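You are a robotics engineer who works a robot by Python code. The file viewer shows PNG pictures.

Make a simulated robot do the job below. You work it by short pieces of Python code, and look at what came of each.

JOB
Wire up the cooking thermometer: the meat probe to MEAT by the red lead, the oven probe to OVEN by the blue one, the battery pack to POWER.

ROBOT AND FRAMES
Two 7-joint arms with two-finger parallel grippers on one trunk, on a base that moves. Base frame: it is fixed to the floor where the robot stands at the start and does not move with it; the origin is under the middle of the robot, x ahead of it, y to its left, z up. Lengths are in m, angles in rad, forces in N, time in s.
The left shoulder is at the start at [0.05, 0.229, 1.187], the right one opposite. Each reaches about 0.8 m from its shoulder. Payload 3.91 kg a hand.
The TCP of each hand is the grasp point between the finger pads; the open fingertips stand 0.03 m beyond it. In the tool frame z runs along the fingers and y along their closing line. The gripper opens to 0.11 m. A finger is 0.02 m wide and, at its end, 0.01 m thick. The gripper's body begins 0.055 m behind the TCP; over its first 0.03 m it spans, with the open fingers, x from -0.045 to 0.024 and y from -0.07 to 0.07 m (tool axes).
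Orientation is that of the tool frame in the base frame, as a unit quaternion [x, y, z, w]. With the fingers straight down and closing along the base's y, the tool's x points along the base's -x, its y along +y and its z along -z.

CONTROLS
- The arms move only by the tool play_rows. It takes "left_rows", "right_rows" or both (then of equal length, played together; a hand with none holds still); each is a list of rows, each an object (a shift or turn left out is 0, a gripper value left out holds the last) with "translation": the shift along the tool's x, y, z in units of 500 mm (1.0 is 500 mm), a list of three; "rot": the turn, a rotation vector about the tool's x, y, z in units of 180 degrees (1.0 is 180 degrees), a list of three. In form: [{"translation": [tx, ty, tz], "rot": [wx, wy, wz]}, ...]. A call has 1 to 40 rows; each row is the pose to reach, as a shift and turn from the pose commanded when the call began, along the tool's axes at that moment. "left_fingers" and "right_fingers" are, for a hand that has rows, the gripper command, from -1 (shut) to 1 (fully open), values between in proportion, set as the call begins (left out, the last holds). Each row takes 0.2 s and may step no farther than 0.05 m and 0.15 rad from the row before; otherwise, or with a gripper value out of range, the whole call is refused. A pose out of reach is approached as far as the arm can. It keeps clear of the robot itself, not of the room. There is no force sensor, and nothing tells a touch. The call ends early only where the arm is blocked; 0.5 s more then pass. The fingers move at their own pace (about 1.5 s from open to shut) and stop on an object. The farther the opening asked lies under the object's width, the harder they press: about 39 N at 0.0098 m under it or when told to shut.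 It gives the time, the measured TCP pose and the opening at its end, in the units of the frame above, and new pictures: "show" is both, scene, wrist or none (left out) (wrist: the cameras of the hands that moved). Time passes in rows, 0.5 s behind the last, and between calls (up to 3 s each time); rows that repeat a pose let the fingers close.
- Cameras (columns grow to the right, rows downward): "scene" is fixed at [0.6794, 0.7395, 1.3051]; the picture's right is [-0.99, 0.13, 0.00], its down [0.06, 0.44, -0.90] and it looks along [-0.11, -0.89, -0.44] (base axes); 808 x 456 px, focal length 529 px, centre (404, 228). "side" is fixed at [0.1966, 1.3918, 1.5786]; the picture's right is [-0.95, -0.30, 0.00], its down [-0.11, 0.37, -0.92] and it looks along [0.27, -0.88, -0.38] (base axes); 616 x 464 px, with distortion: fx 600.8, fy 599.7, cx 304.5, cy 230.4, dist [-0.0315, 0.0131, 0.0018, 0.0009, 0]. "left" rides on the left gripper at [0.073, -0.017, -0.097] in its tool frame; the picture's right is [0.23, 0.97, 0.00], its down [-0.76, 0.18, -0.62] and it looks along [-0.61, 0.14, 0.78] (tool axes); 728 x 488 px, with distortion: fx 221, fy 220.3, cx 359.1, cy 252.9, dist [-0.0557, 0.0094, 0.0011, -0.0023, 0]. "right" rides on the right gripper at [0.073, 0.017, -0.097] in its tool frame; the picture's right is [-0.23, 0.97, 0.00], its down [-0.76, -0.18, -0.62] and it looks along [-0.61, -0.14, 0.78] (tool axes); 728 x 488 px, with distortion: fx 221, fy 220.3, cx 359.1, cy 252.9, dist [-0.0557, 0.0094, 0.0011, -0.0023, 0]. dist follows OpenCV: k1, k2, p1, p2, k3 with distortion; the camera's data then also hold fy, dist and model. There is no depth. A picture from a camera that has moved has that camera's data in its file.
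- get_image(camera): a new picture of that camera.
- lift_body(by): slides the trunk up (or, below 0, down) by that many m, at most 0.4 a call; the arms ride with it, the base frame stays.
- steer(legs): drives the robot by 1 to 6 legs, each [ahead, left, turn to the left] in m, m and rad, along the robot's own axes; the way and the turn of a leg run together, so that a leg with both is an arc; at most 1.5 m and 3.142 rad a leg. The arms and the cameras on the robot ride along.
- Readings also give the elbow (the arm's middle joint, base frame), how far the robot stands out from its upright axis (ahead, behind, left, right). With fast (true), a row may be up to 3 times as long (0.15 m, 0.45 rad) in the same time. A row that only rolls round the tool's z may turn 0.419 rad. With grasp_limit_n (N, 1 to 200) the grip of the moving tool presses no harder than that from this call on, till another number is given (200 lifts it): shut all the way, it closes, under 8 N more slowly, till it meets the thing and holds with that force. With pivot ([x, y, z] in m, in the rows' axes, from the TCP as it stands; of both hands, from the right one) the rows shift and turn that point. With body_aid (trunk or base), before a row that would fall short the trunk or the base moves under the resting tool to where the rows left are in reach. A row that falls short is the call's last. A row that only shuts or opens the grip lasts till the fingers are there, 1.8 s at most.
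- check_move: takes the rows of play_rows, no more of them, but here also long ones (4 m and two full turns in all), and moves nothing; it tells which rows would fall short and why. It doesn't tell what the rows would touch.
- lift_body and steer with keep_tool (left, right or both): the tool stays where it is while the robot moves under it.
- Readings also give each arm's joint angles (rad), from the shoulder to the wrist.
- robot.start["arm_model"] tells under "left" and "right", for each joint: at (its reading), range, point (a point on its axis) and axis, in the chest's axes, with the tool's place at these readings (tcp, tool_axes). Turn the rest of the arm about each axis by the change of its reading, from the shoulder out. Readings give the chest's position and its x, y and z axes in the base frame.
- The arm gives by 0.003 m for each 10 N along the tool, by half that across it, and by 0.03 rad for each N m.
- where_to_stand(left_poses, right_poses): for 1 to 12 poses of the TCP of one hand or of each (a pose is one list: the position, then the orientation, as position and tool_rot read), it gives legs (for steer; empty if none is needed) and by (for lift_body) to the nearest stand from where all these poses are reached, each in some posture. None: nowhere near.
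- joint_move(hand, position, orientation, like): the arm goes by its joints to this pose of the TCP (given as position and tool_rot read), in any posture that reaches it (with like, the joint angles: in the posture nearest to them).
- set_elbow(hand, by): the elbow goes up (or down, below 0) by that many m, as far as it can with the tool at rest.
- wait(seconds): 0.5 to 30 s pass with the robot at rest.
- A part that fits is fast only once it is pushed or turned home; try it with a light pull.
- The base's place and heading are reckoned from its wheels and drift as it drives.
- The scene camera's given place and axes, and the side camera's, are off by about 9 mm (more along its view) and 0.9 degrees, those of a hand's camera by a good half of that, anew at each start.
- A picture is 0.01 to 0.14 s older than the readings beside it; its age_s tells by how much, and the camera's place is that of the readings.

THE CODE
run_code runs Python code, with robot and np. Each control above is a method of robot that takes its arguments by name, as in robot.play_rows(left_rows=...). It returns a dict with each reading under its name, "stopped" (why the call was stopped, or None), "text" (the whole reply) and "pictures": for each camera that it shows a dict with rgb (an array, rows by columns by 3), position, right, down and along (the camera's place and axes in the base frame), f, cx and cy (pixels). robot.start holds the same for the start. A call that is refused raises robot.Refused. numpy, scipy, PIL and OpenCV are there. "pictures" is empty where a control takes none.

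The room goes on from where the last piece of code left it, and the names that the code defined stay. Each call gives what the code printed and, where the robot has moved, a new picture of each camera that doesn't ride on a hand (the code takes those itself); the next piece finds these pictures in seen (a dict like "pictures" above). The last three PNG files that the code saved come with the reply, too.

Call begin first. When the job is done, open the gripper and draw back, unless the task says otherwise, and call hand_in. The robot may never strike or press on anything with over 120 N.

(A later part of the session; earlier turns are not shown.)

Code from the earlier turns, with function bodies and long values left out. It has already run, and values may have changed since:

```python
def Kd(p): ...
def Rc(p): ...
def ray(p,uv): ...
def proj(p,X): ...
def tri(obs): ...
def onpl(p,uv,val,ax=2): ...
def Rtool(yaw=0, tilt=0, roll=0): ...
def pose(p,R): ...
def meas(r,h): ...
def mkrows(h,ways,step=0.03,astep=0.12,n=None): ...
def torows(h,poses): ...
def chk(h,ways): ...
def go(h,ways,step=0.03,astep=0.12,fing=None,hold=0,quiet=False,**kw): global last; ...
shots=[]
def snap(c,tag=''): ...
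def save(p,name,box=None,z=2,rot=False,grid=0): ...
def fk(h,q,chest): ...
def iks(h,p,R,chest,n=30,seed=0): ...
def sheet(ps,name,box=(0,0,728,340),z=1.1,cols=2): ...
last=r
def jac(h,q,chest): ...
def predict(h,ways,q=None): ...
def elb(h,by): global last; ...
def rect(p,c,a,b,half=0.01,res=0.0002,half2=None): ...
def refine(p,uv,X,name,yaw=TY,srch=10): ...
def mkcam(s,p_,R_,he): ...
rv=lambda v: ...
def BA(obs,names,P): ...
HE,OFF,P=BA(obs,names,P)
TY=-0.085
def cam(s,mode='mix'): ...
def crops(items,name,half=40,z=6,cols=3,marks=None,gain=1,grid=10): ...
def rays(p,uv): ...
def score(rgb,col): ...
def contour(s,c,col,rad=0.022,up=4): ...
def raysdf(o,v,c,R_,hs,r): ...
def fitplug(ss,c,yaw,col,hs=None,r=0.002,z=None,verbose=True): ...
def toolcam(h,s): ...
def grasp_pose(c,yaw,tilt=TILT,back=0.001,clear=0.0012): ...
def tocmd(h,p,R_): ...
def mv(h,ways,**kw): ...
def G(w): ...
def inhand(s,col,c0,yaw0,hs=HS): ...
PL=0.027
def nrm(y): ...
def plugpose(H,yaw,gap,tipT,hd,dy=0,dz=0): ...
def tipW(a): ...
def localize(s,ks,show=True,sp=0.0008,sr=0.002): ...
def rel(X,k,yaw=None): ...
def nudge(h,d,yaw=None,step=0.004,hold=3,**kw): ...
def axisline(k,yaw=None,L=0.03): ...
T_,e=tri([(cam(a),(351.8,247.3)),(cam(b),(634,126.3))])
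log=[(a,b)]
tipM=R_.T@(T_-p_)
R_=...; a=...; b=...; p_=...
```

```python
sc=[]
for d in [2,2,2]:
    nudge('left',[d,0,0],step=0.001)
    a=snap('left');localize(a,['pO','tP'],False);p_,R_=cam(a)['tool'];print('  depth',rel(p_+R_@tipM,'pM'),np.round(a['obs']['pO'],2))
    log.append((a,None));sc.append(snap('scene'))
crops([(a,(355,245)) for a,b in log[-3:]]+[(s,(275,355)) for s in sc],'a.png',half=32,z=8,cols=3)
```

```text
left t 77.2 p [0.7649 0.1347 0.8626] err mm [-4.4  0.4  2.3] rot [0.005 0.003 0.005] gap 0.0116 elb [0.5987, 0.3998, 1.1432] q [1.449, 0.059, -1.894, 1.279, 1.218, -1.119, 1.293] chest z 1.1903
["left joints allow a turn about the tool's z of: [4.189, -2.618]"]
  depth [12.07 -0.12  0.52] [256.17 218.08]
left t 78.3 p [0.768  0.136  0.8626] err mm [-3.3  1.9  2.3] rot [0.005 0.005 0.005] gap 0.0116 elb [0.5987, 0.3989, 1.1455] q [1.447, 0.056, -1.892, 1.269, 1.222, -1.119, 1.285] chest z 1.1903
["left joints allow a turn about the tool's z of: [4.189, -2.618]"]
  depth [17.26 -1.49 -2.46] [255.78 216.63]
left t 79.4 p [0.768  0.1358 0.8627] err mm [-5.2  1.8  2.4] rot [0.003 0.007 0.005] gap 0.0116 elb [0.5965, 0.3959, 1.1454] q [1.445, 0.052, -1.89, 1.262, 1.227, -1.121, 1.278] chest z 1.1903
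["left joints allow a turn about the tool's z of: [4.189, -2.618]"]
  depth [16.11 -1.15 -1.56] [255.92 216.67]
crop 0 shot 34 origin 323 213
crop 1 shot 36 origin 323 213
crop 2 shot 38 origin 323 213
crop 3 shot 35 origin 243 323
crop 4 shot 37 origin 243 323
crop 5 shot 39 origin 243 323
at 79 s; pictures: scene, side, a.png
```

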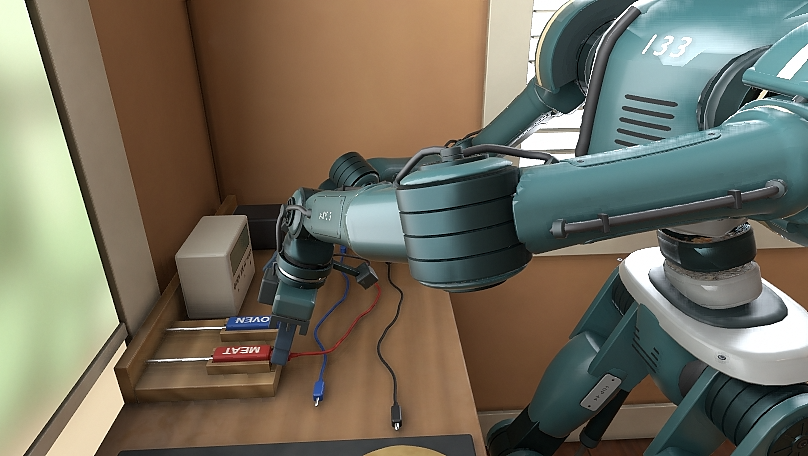

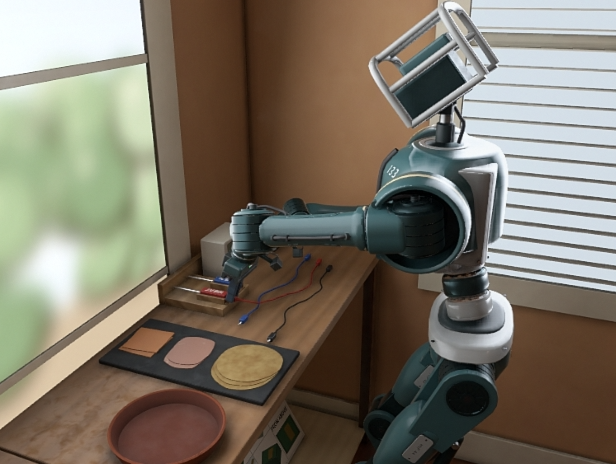

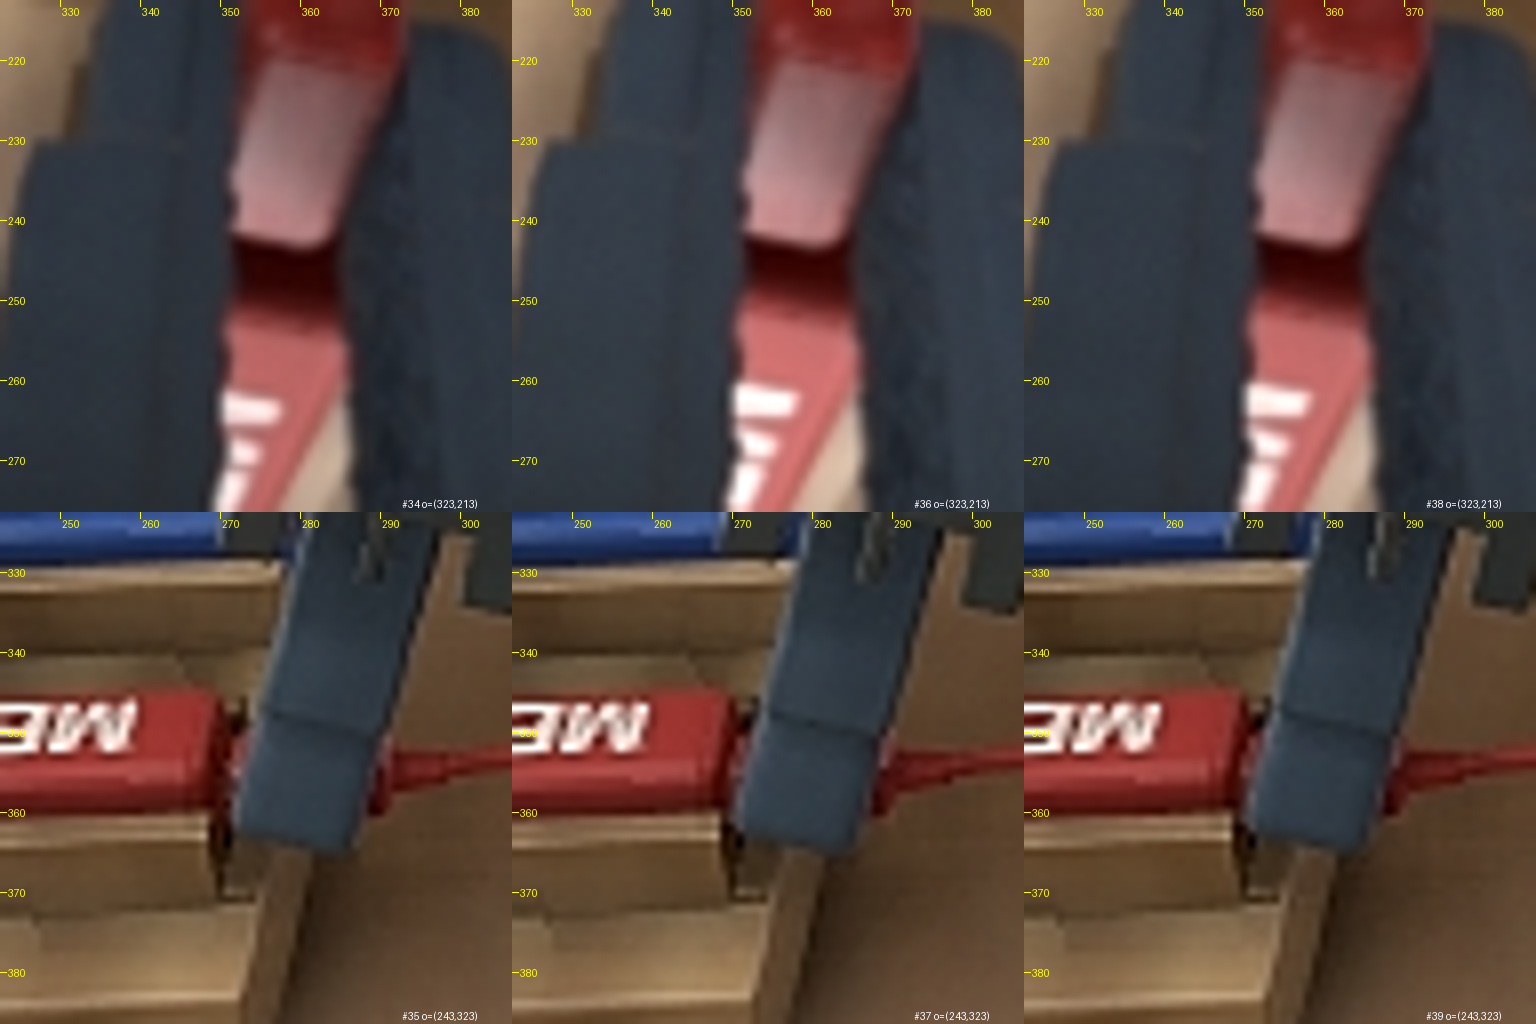

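```python
A=[log[-1][0]];sc=[sc[-1]]
for d in [-5,-2]:
    nudge('left',[d,0,0],step=0.001)
    A.append(snap('left'));sc.append(snap('scene'))
crops([(a,(355,245)) for a in A]+[(s,(275,355)) for s in sc],'a.png',half=32,z=8,cols=3)
```

```text
left t 81.1 p [0.7678 0.1359 0.8624] err mm [-0.5  1.5  2.1] rot [ 0.001 -0.001  0.004] gap 0.0116 elb [0.6008, 0.3984, 1.1421] q [1.447, 0.059, -1.892, 1.279, 1.211, -1.115, 1.295] chest z 1.1902
["left joints allow a turn about the tool's z of: [4.363, -2.618]"]
left t 82.2 p [0.7672 0.134  0.8633] err mm [ 0.9 -0.6  3. ] rot [ 0.001 -0.003  0.004] gap 0.0116 elb [0.5974, 0.4006, 1.143] q [1.447, 0.063, -1.892, 1.288, 1.206, -1.115, 1.3] chest z 1.1902
["left joints allow a turn about the tool's z of: [4.363, -2.443]"]
crop 0 shot 38 origin 323 213
crop 1 shot 40 origin 323 213
crop 2 shot 42 origin 323 213
crop 3 shot 39 origin 243 323
crop 4 shot 41 origin 243 323
crop 5 shot 43 origin 243 323
at 82 s; pictures: scene, side, a.png
```

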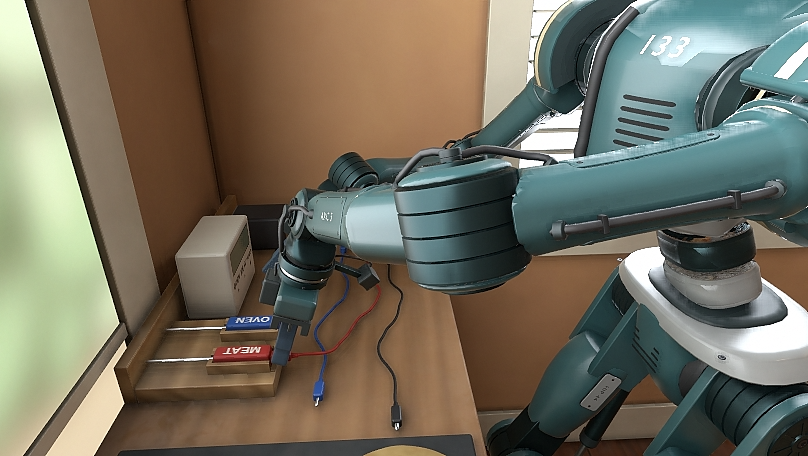

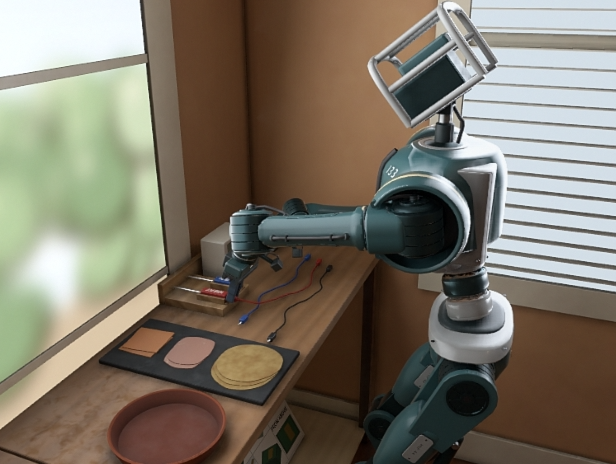

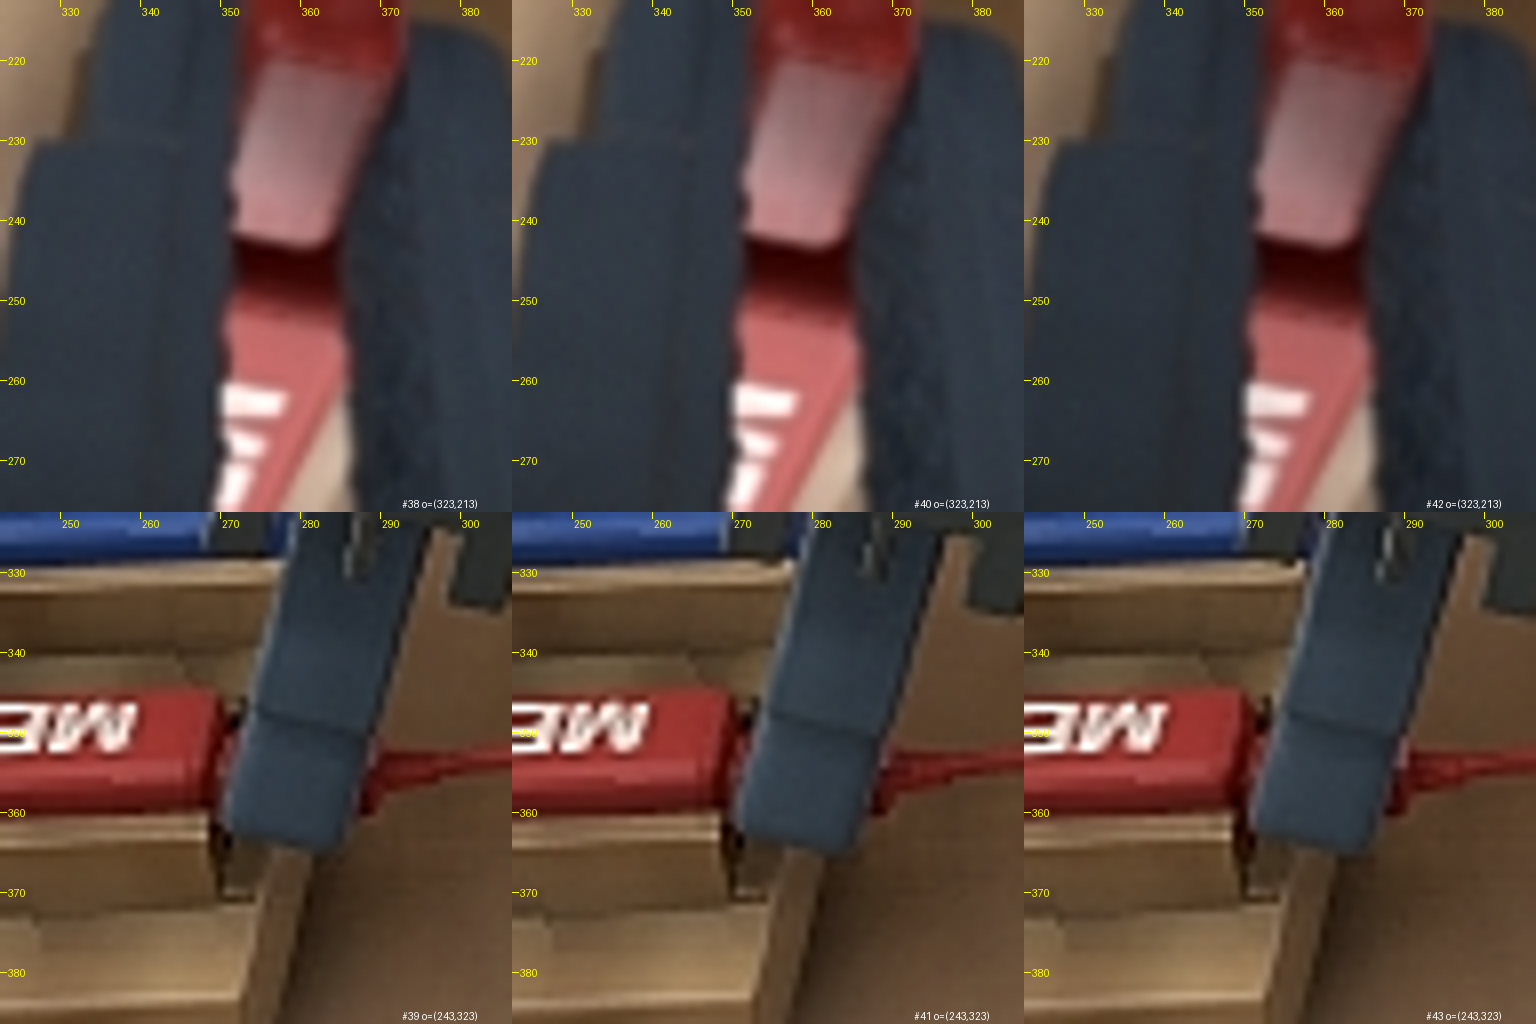

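```python
nudge('left',[0.5,0,1],hold=1)
nudge('left',[0,0,0],fing=G(0.028),hold=3)
nudge('left',[-8,0,30],step=0.01,hold=0)
mv('left',[([0.72,0.17,0.95],Rtool(TY,0.3))],hold=2)
a=snap('left');b=snap('right')
save(a,'b.png',(0,0,728,340),z=2,rot=True)
crops([(b,P['pM']-nrm(TY)*0.01),(snap('scene'),(275,355))],'a.png',half=50,z=7)
```

```text
left t 82.7 p [0.7669 0.134  0.8638] err mm [ 0.1 -0.5  2.5] rot [ 0.001 -0.001  0.   ] gap 0.0116 elb [0.597, 0.4026, 1.1471] q [1.449, 0.063, -1.89, 1.288, 1.21, -1.119, 1.299] chest z 1.1902
["left joints allow a turn about the tool's z of: [4.363, -2.443]"]
left t 84.1 p [0.7655 0.1341 0.8622] err mm [-1.3 -0.4  0.9] rot [0.001 0.    0.002] gap 0.0278 elb [0.597, 0.4026, 1.1471] q [1.447, 0.063, -1.89, 1.285, 1.211, -1.119, 1.295] chest z 1.1902
["left joints allow a turn about the tool's z of: [4.363, -2.443]"]
left t 85.3 p [0.7588 0.136  0.8909] err mm [-0.   0.8 -0.4] rot [0.001 0.001 0.004] gap 0.0278 elb [0.5996, 0.4082, 1.1643] q [1.497, 0.091, -1.868, 1.365, 1.23, -1.164, 1.321] chest z 1.193
["left joints allow a turn about the tool's z of: [4.363, -1.745]"]
left t 86.6 p [0.718  0.1702 0.9509] err mm [-2.2  0.3  1.7] rot [-0.004 -0.004  0.002] gap 0.0278 elb [0.5937, 0.4581, 1.2044] q [1.623, 0.255, -1.829, 1.67, 1.29, -1.262, 1.408] chest z 1.193
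["left joints allow a turn about the tool's z of: [4.363, -2.618]"]
crop 0 shot 45 origin 597 69
crop 1 shot 46 origin 225 305
at 87 s; pictures: scene, side, b.png, a.png
```

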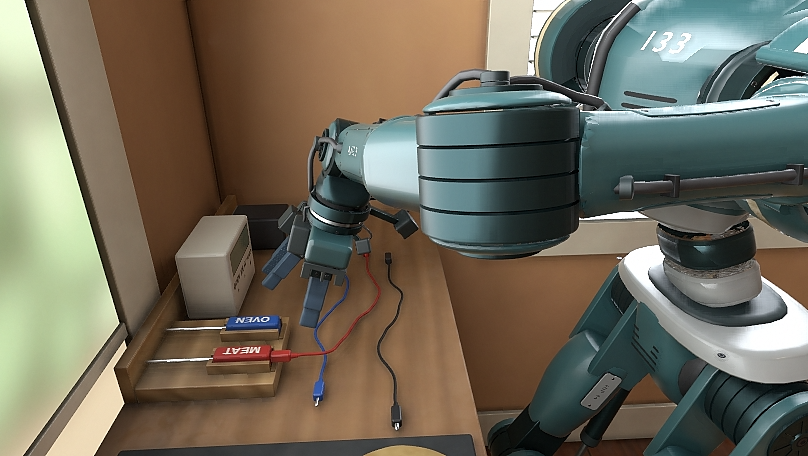

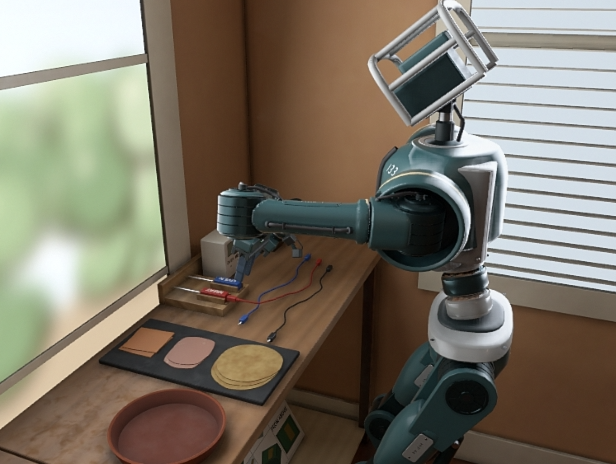

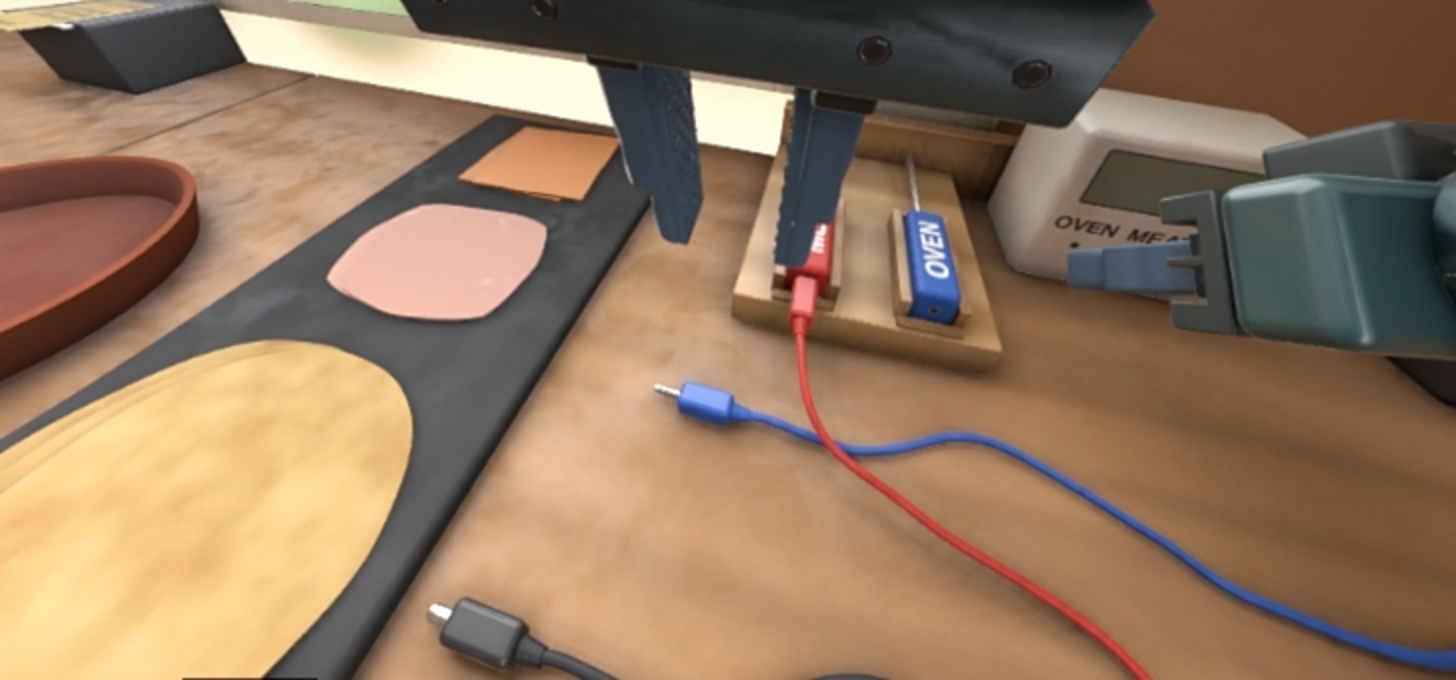

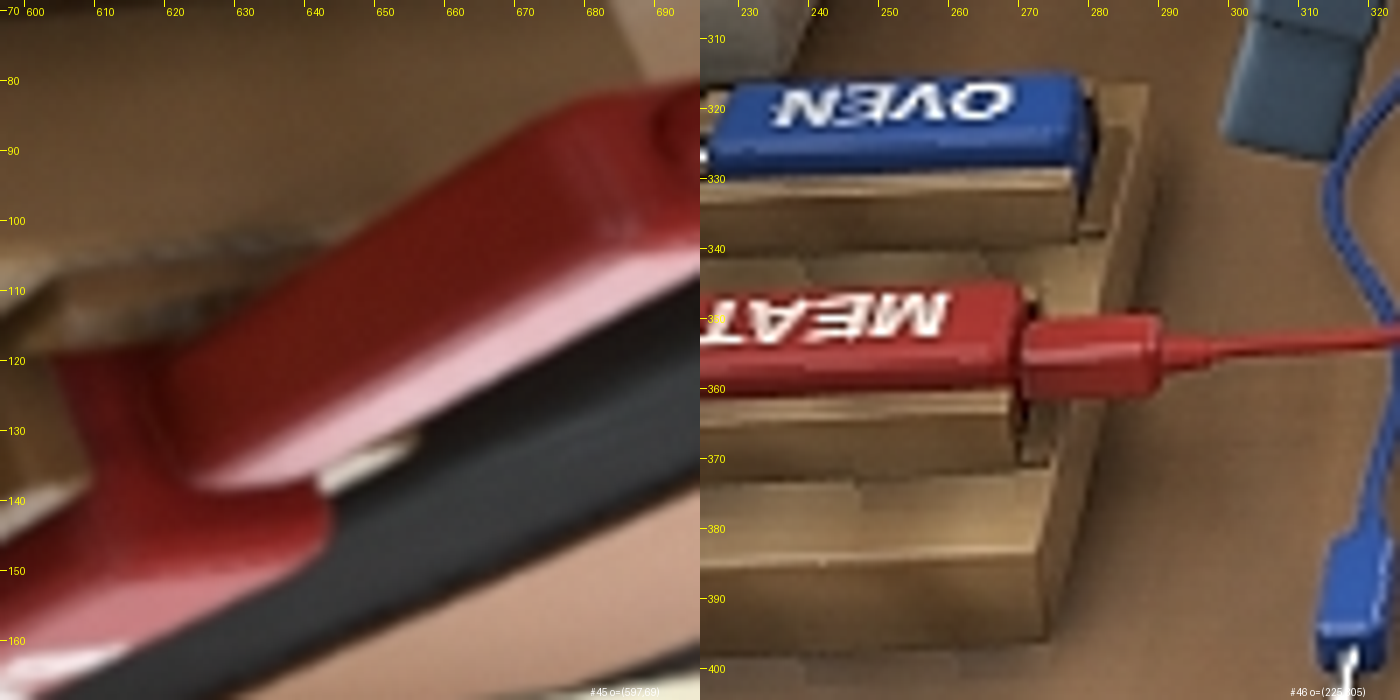

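```python
def safe(w,lim=-0.315,**kw):
    es,q=predict('right',[tocmd('right',*x) for x in w])
    if es[:,1].min()<lim or es[:,2].min()<0.9: print('NOT MOVED');return None
    r=mv('right',w,**kw);print('   right side y',round(r['robot x, y, heading'][1]-r['stands out'][3],3));return r
safe([([0.74,-0.10,0.92],Rtool(-0.3,0.45)),([0.68,-0.16,0.92],Rtool(-0.9,0.32))],hold=2)
b=snap('right');save(b,'a.png',(0,0,728,340),z=2,grid=50)
```

```text
pred q [ 0.41  0.67 -0.32  1.98 -2.64  1.99 -1.83] elbow [ 0.4051 -0.2464  0.9744] min y -0.246 min z 0.972 res 0.0
right t 89.3 p [ 0.6799 -0.1593  0.9208] err mm [-0.3  1.1  0.1] rot [-0.001 -0.004 -0.001] gap 0.0323 elb [0.4178, -0.3054, 1.0466] q [0.653, 0.96, -0.731, 1.984, -2.334, 1.789, -1.541] chest z 1.1907
["right joints allow a turn about the tool's z of: [4.712, -1.571]"]
   right side y -0.378
at 89 s; pictures: scene, side, a.png
```

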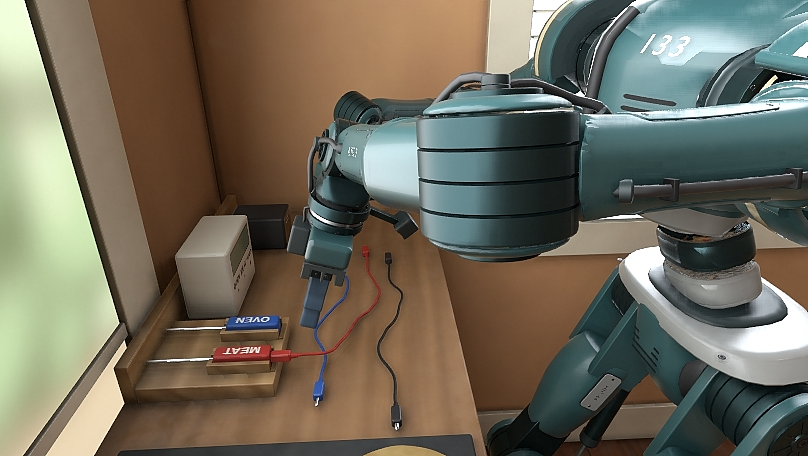

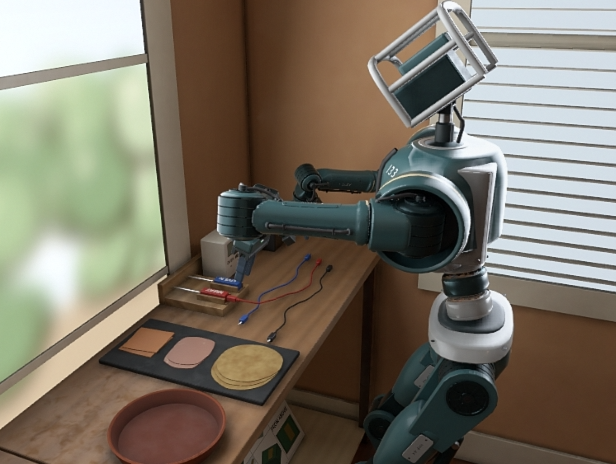

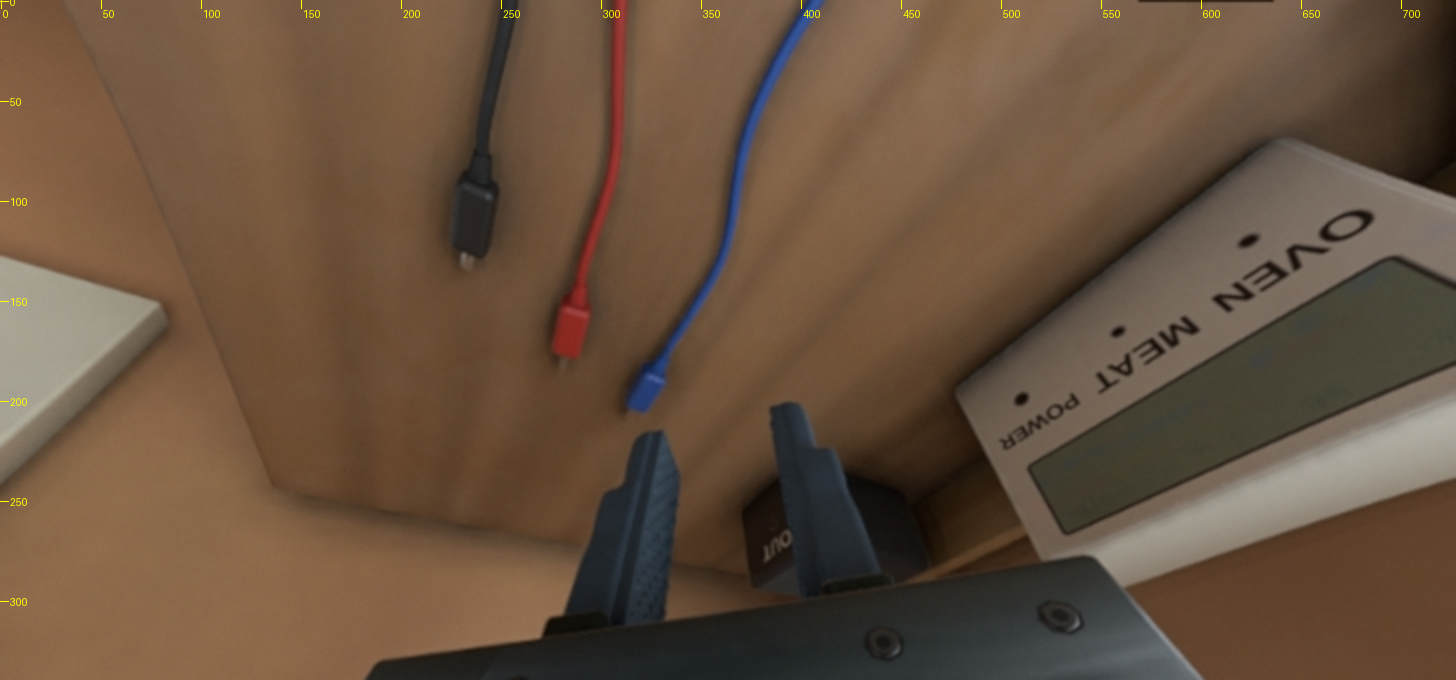

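```python
def worst(ways):
    sh=np.array(last['chest position'])+[0.05,-0.229,0];out=[]
    for p_,R_ in mkrows('right',ways):
        w=p_-0.19*R_[:,2];d=np.linalg.norm(w-sh);n=(w-sh)/d;a=(0.3106**2-0.3006**2+d*d)/(2*d);r=np.sqrt(max(0,0.3106**2-a*a))
        out.append(sh[1]+a*n[1]-r*np.sqrt(1-n[1]**2))
    return min(out)
def safe(w,lim=-0.335,**kw):
    ww=worst(w);print('worst elbow y',round(ww,3))
    if ww<lim: print('NOT MOVED');return None
    r=mv('right',w,**kw);print('   right side y',round(r['robot x, y, heading'][1]-r['stands out'][3],3));return r
localize(b,['tO','tM','tP'])
HS=np.array([0.013,0.0061,0.0058])
x,mk=fitplug([b],onpl(cam(b),(285,165),0.808),-1.65,'red',HS,z=0.8062)
gp,gR=grasp_pose(x[:3],x[3],back=0.002)
w=[(gp+[0,0.02,0.055],gR),(gp+[0,0,0.022],gR)]
print(chk('right',w));safe(w,hold=3)
s=snap('right');x,mk=fitplug([s],x[:3],x[3],'red',HS,z=0.8062)
crops([(s,x[:3])],'a.png',half=70,z=6,marks=mk)
```

```text
loc 47 right [ 0.21 -0.56  0.07 -1.35 -0.09  0.  ] res px [-0.09 -0.07  0.05  0.01  0.07  0.11]
red c [ 0.6358 -0.2054  0.8062] yaw -1.571 size mm [26.  12.8 11.6] rms mm 0.39 [np.int64(31)]
every row is in reach
worst elbow y -0.33
right t 91.6 p [ 0.6344 -0.1961  0.8546] err mm [-1.6 -0.6 -1. ] rot [-0.     0.002  0.003] gap 0.0323 elb [0.3982, -0.314, 1.0594] q [0.597, 1.035, -0.881, 1.902, -2.297, 1.737, -0.876] chest z 1.1926
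["right joints allow a turn about the tool's z of: [4.189, -2.269]"]
   right side y -0.389
red c [ 0.6355 -0.205   0.8062] yaw -1.56 size mm [26.  12.5 11.6] rms mm 0.21 [np.int64(38)]
crop 0 shot 48 origin 288 130
at 92 s; pictures: scene, side, a.png
```

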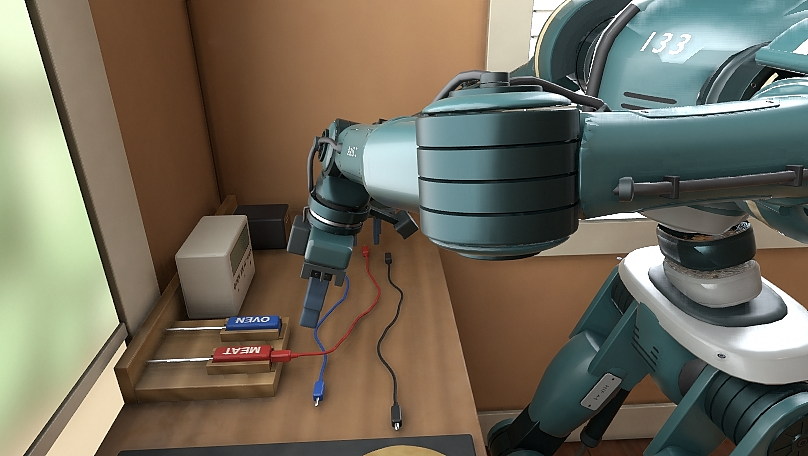

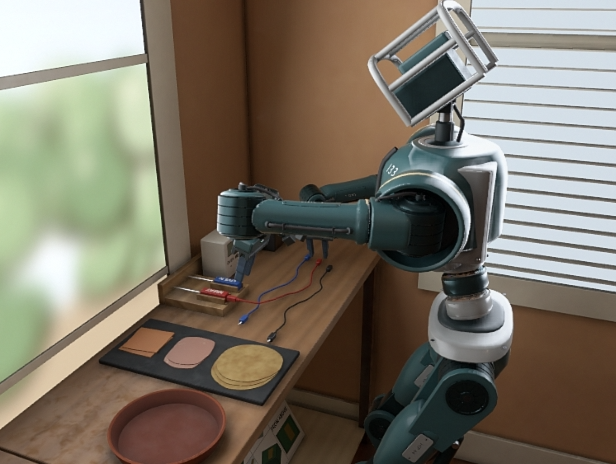

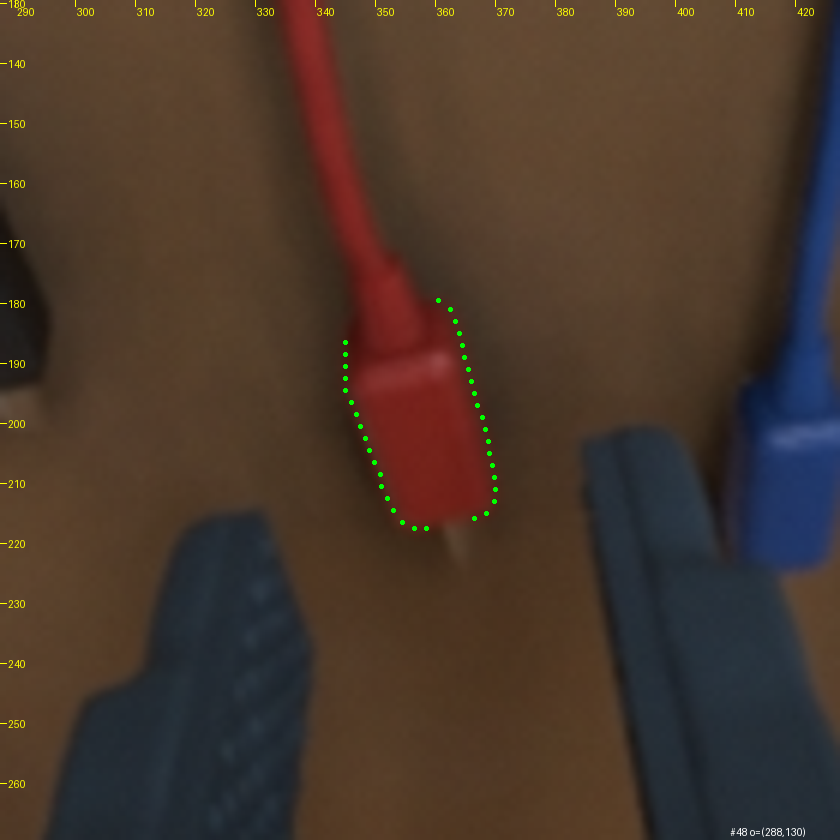

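```python
def inhand(s,col,c0,yaw0,z=0.8062):
    x,_=fitplug([s],c0,yaw0,col,HS,z=z)
    p_,R_=cam(s)['tool'];c=R_.T@(x[:3]-p_);d=R_.T@np.array([np.cos(x[3]),np.sin(x[3]),0]);print('in tool',c,d)
    c[1]=0.0005;d[1]=0;return c,d/np.linalg.norm(d)
def pick(h,x,col,back=0.002,clear=0.0015,lift=0.035):
    gp,gR=grasp_pose(x[:3],x[3],back=back,clear=clear)
    mv(h,[(gp,gR)],step=0.007,hold=3);s1=snap(h)
    hc,hd=inhand(s1,col,x[:3],x[3])
    mv(h,[(gp,gR)],fing=-1,hold=4);s2=snap(h)
    mv(h,[(gp+[0,0,lift],gR)],step=0.01,hold=2);s3=snap(h)
    crops([(s,(360,225)) for s in (s1,s2,s3)],'a.png',half=45,z=6,gain=1.5 if h=='right' else 1)
    return hc,hd,gp,gR
hc,hd,gp,gR=pick('right',x,'red');tipT=hc+hd*PL;print(tipT,proj(toolcam('right',s),tipT))
```

```text
right t 93.1 p [ 0.6355 -0.1952  0.8329] err mm [-0.1 -0.2 -1. ] rot [ 0.001 -0.001  0.002] gap 0.0323 elb [0.3966, -0.3122, 1.048] q [0.574, 1.014, -0.908, 1.862, -2.334, 1.688, -0.885] chest z 1.1926
["right joints allow a turn about the tool's z of: [4.363, -2.269]"]
red c [ 0.6354 -0.2052  0.8062] yaw -1.549 size mm [26.  12.4 11.6] rms mm 0.21 [np.int64(41)]
in tool [-0.0014 -0.0002  0.0287] [-0.949   0.0104  0.315 ]
right t 94.7 p [ 0.6355 -0.1952  0.833 ] err mm [-0.1 -0.2 -0.9] rot [ 0.001 -0.001  0.002] gap 0.0118 elb [0.3966, -0.3122, 1.048] q [0.574, 1.014, -0.906, 1.862, -2.334, 1.688, -0.885] chest z 1.1926
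["right joints allow a turn about the tool's z of: [4.363, -2.269]"]
right t 96.0 p [ 0.6346 -0.1937  0.8689] err mm [-1.   1.2  0. ] rot [0.003 0.    0.002] gap 0.0118 elb [0.3987, -0.3233, 1.0626] q [0.618, 1.045, -0.874, 1.925, -2.274, 1.763, -0.881] chest z 1.1926
["right joints allow a turn about the tool's z of: [4.189, -2.269]"]
crop 0 shot 49 origin 315 180
crop 1 shot 50 origin 315 180
crop 2 shot 51 origin 315 180
[-0.027   0.0005  0.0372] [[368.3927 246.3844]]
at 96 s; pictures: scene, side, a.png
```

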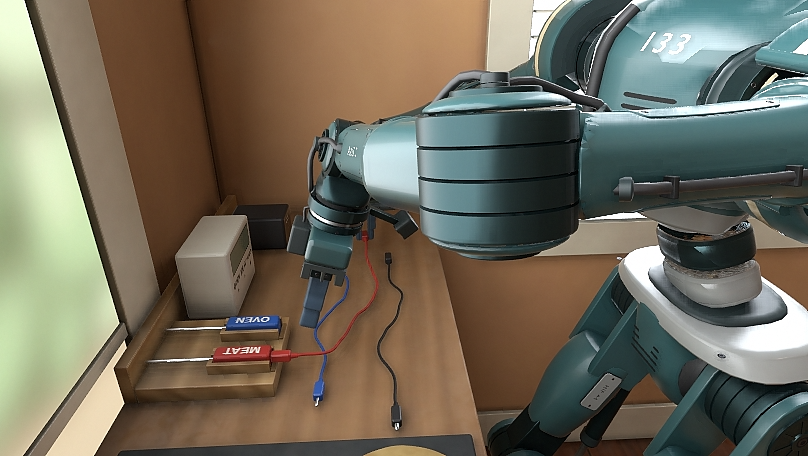

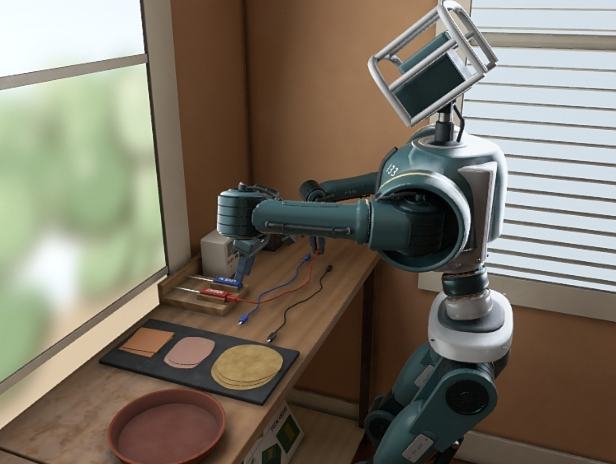

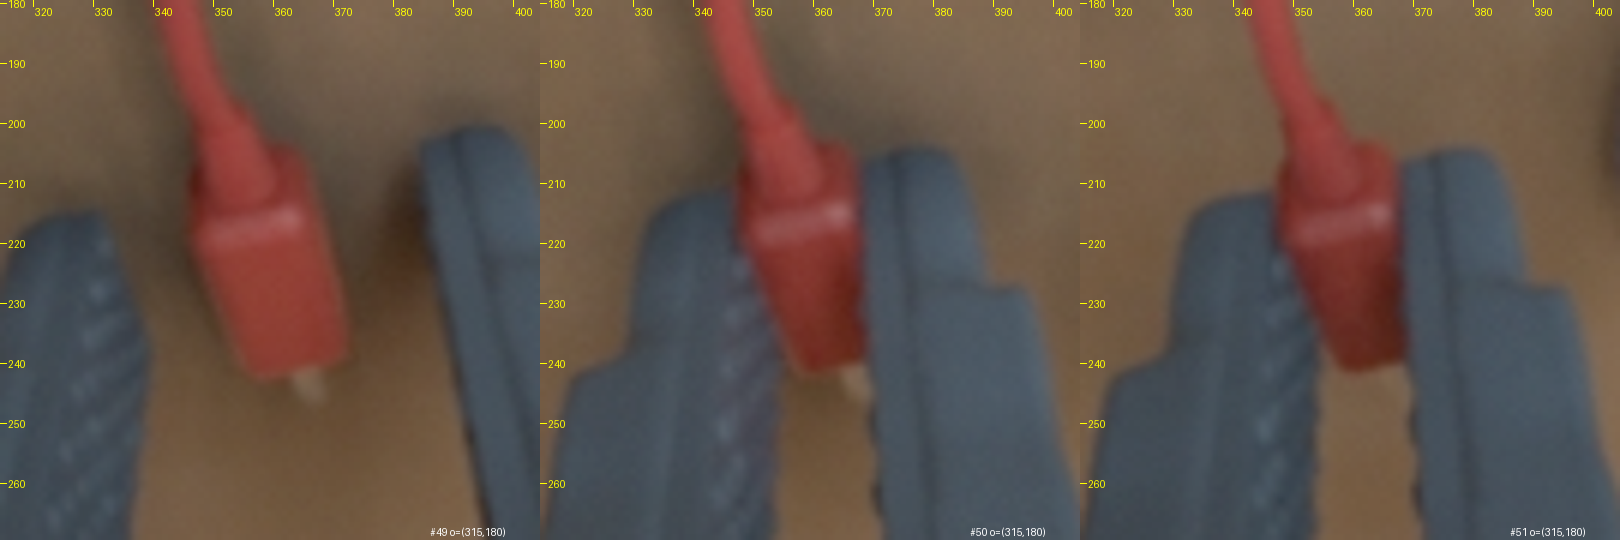

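```python
pp,pR=plugpose(P['tM'],TY,0.015,tipT,hd);print(pp)
w=[(np.array([0.70,-0.15,0.885]),Rtool(-0.8,0.32)),(pp+[-0.03,0,0.015],pR),(pp,pR)]
safe(w,step=0.015,astep=0.1,hold=2)
wl=[([0.78,0.12,0.93],Rtool(-0.1,0.55)),([0.835,0.085,0.895],Rtool(-0.1,0.75))]
print(chk('left',wl));mv('left',wl,hold=2)
a=snap('right');b=snap('left')
save(b,'b.png',(0,0,728,340),z=2,rot=True)
crops([(a,P['tM']),(b,P['tM']-nrm(TY)*0.012)],'a.png',half=40,z=9,marks=[P['tM'],tipW(a)])
```

```text
[ 0.7985 -0.0874  0.8618]
worst elbow y -0.33
right t 100.3 p [ 0.7986 -0.0881  0.8621] err mm [-0.2 -0.1 -0.2] rot [ 0.004  0.001 -0.001] gap 0.0119 elb [0.4935, -0.2523, 1.0572] q [0.942, 0.731, -1.105, 1.497, -2.244, 1.318, -2.365] chest z 1.1926
["right joints allow a turn about the tool's z of: [5.76, -0.698]"]
   right side y -0.324
every row is in reach
left t 102.1 p [0.8347 0.0855 0.8964] err mm [-0.5  0.5  2.4] rot [-0.    -0.003 -0.003] gap 0.0278 elb [0.5946, 0.3535, 1.1455] q [1.459, -0.086, -1.957, 1.138, 0.798, -0.998, 1.536] chest z 1.1879
["left joints allow a turn about the tool's z of: [4.712, -2.269]"]
crop 0 shot 52 origin 332 217
crop 1 shot 53 origin 64 77
at 102 s; pictures: scene, side, b.png, a.png
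```

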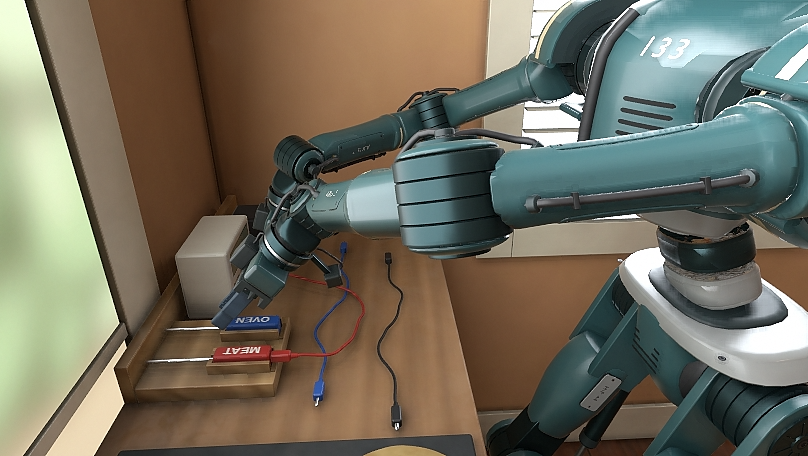

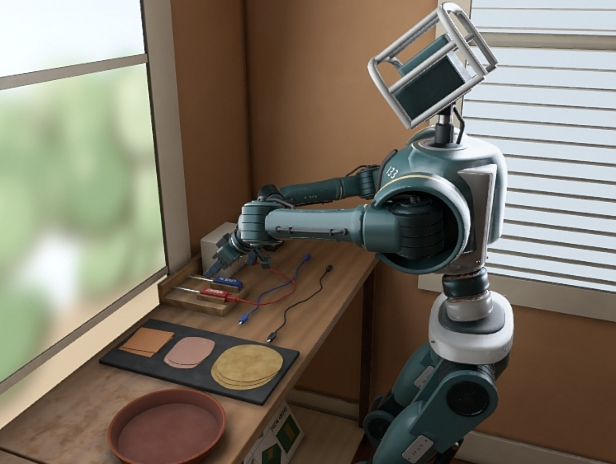

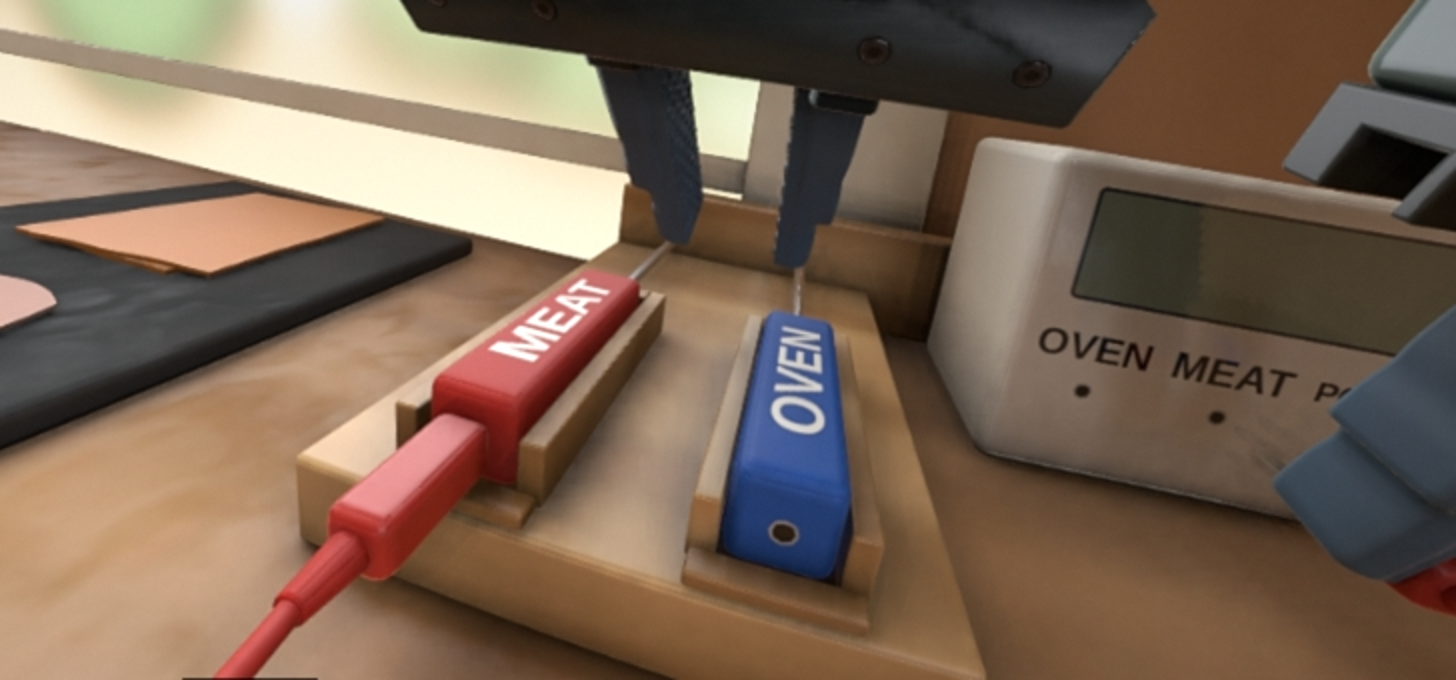

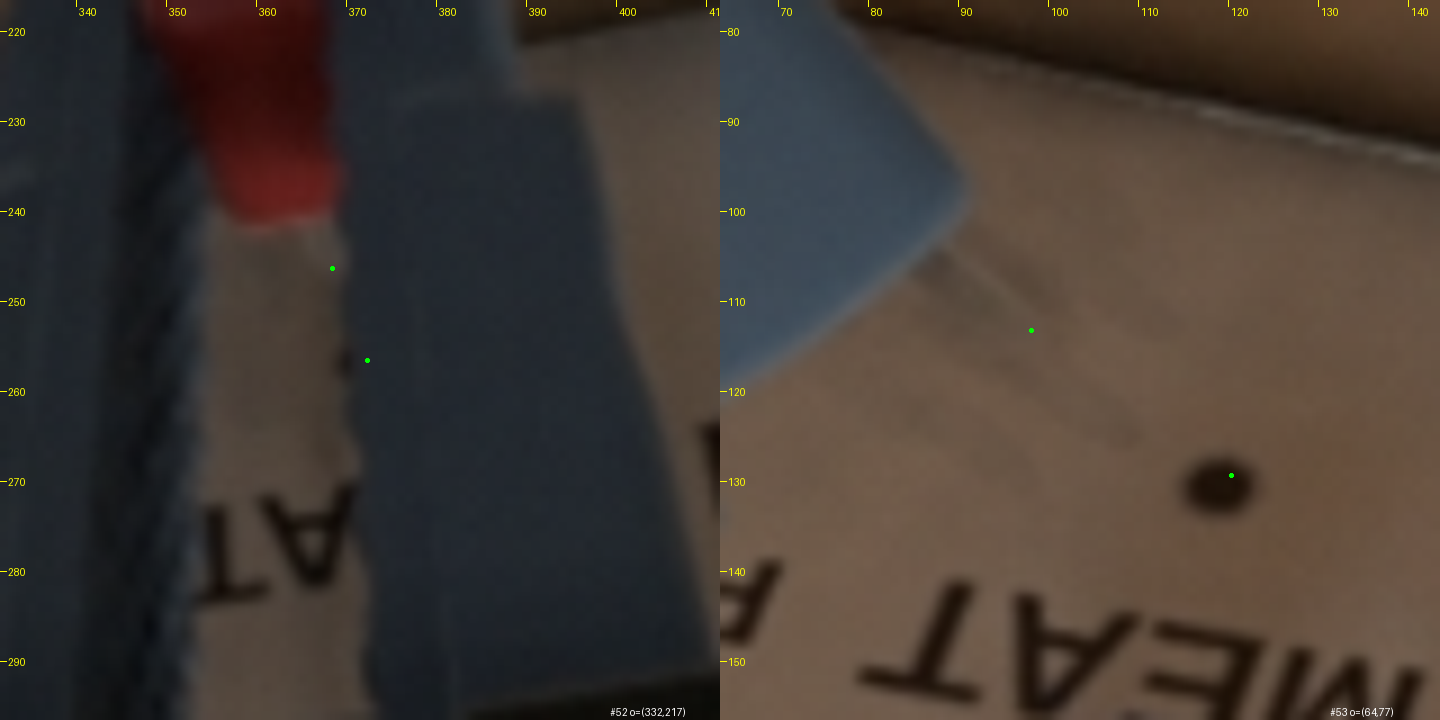

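```python
def snapn(c,n=4):
    s=snap(c);acc=[s['rgb'].astype(np.float32)]+[robot.get_image(camera=c)['pictures'][c]['rgb'].astype(np.float32) for i in range(n-1)]
    s['f32']=np.mean(acc,0);s['rgb']=np.round(s['f32']).astype(np.uint8);s['noise']=np.std(acc,0).mean();return s
def enh(s,X,half=6,span=18):
    uv=proj(cam(s),X)[0].round().astype(int) if len(X)==3 else np.array(X).astype(int)
    f=s.get('f32',s['rgb'].astype(np.float32));m=np.median(f[uv[1]-half:uv[1]+half,uv[0]-half:uv[0]+half].reshape(-1,3),0)
    t=dict(s);t['rgb']=np.clip(128+(f-m)*128/span,0,255).astype(np.uint8);return t
a=snapn('right',6);b=snapn('left',6);print(a['noise'],b['noise'])
localize(a,['tO','tP','pO']);localize(b,['tO','tM','pO'])
T0=tipW(a);print(rel(T0,'tM'))
crops([(enh(a,(364,246),4),T0),(enh(b,T0,span=24),T0)],'a.png',half=30,z=12,marks=[P['tM'],T0,T0-0.008*nrm(TY)],grid=5)
```

```text
3.8769443 2.1611817
loc 54 right [ 0.54  0.47 -0.57  2.96  0.44  2.19] res px [-0.53  0.29  0.48 -0.22  0.06 -0.06]
loc 55 left [-0.48  0.76 -1.02 -0.11 -0.4   1.23] res px [-0.04 -0.02  0.05  0.05  0.02 -0.04]
[-14.58   0.26  -0.59]
crop 0 shot 54 origin 338 216
crop 1 shot 55 origin 69 85
at 102 s; pictures: a.png
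```

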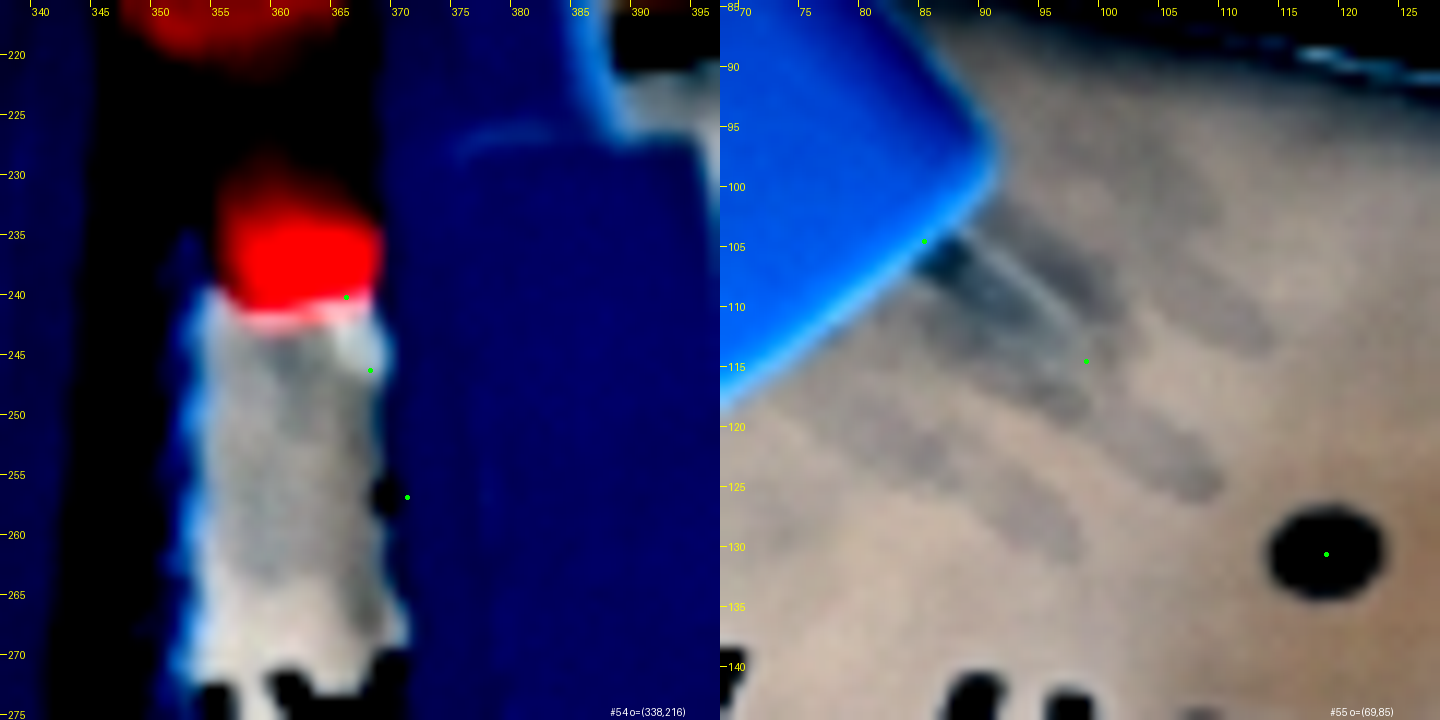

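```python
nudge('right',[12,-0.2,0.3],step=0.003)
a=snapn('right',4);b=snapn('left',4)
localize(a,['tO','tP','pO']);localize(b,['tO','tM','pO'])
T0=tipW(a);print(rel(T0,'tM'))
crops([(enh(a,(363,248),4,30),T0),(enh(b,T0-nrm(TY)*0.005,span=40),T0)],'a.png',half=30,z=12,marks=[P['tM'],T0,T0-0.008*nrm(TY)],grid=5)
```

```text
right t 103.8 p [ 0.8096 -0.0898  0.8625] err mm [-1.1 -0.6 -0.1] rot [ 0.004  0.003 -0.001] gap 0.0119 elb [0.4982, -0.2472, 1.0559] q [0.967, 0.709, -1.105, 1.447, -2.234, 1.318, -2.391] chest z 1.1879
["right joints allow a turn about the tool's z of: [5.76, -0.698]"]
loc 56 right [ 0.12  0.77 -1.04  1.5   0.49  0.66] res px [-0.17  0.07  0.18 -0.11  0.02 -0.01]
loc 57 left [-0.54  0.69 -1.1   0.09 -0.41  1.18] res px [-0.03  0.02  0.05  0.02  0.01 -0.05]
[-3.38  0.01 -0.61]
crop 0 shot 56 origin 338 216
crop 1 shot 57 origin 85 97
at 104 s; pictures: scene, side, a.png
```

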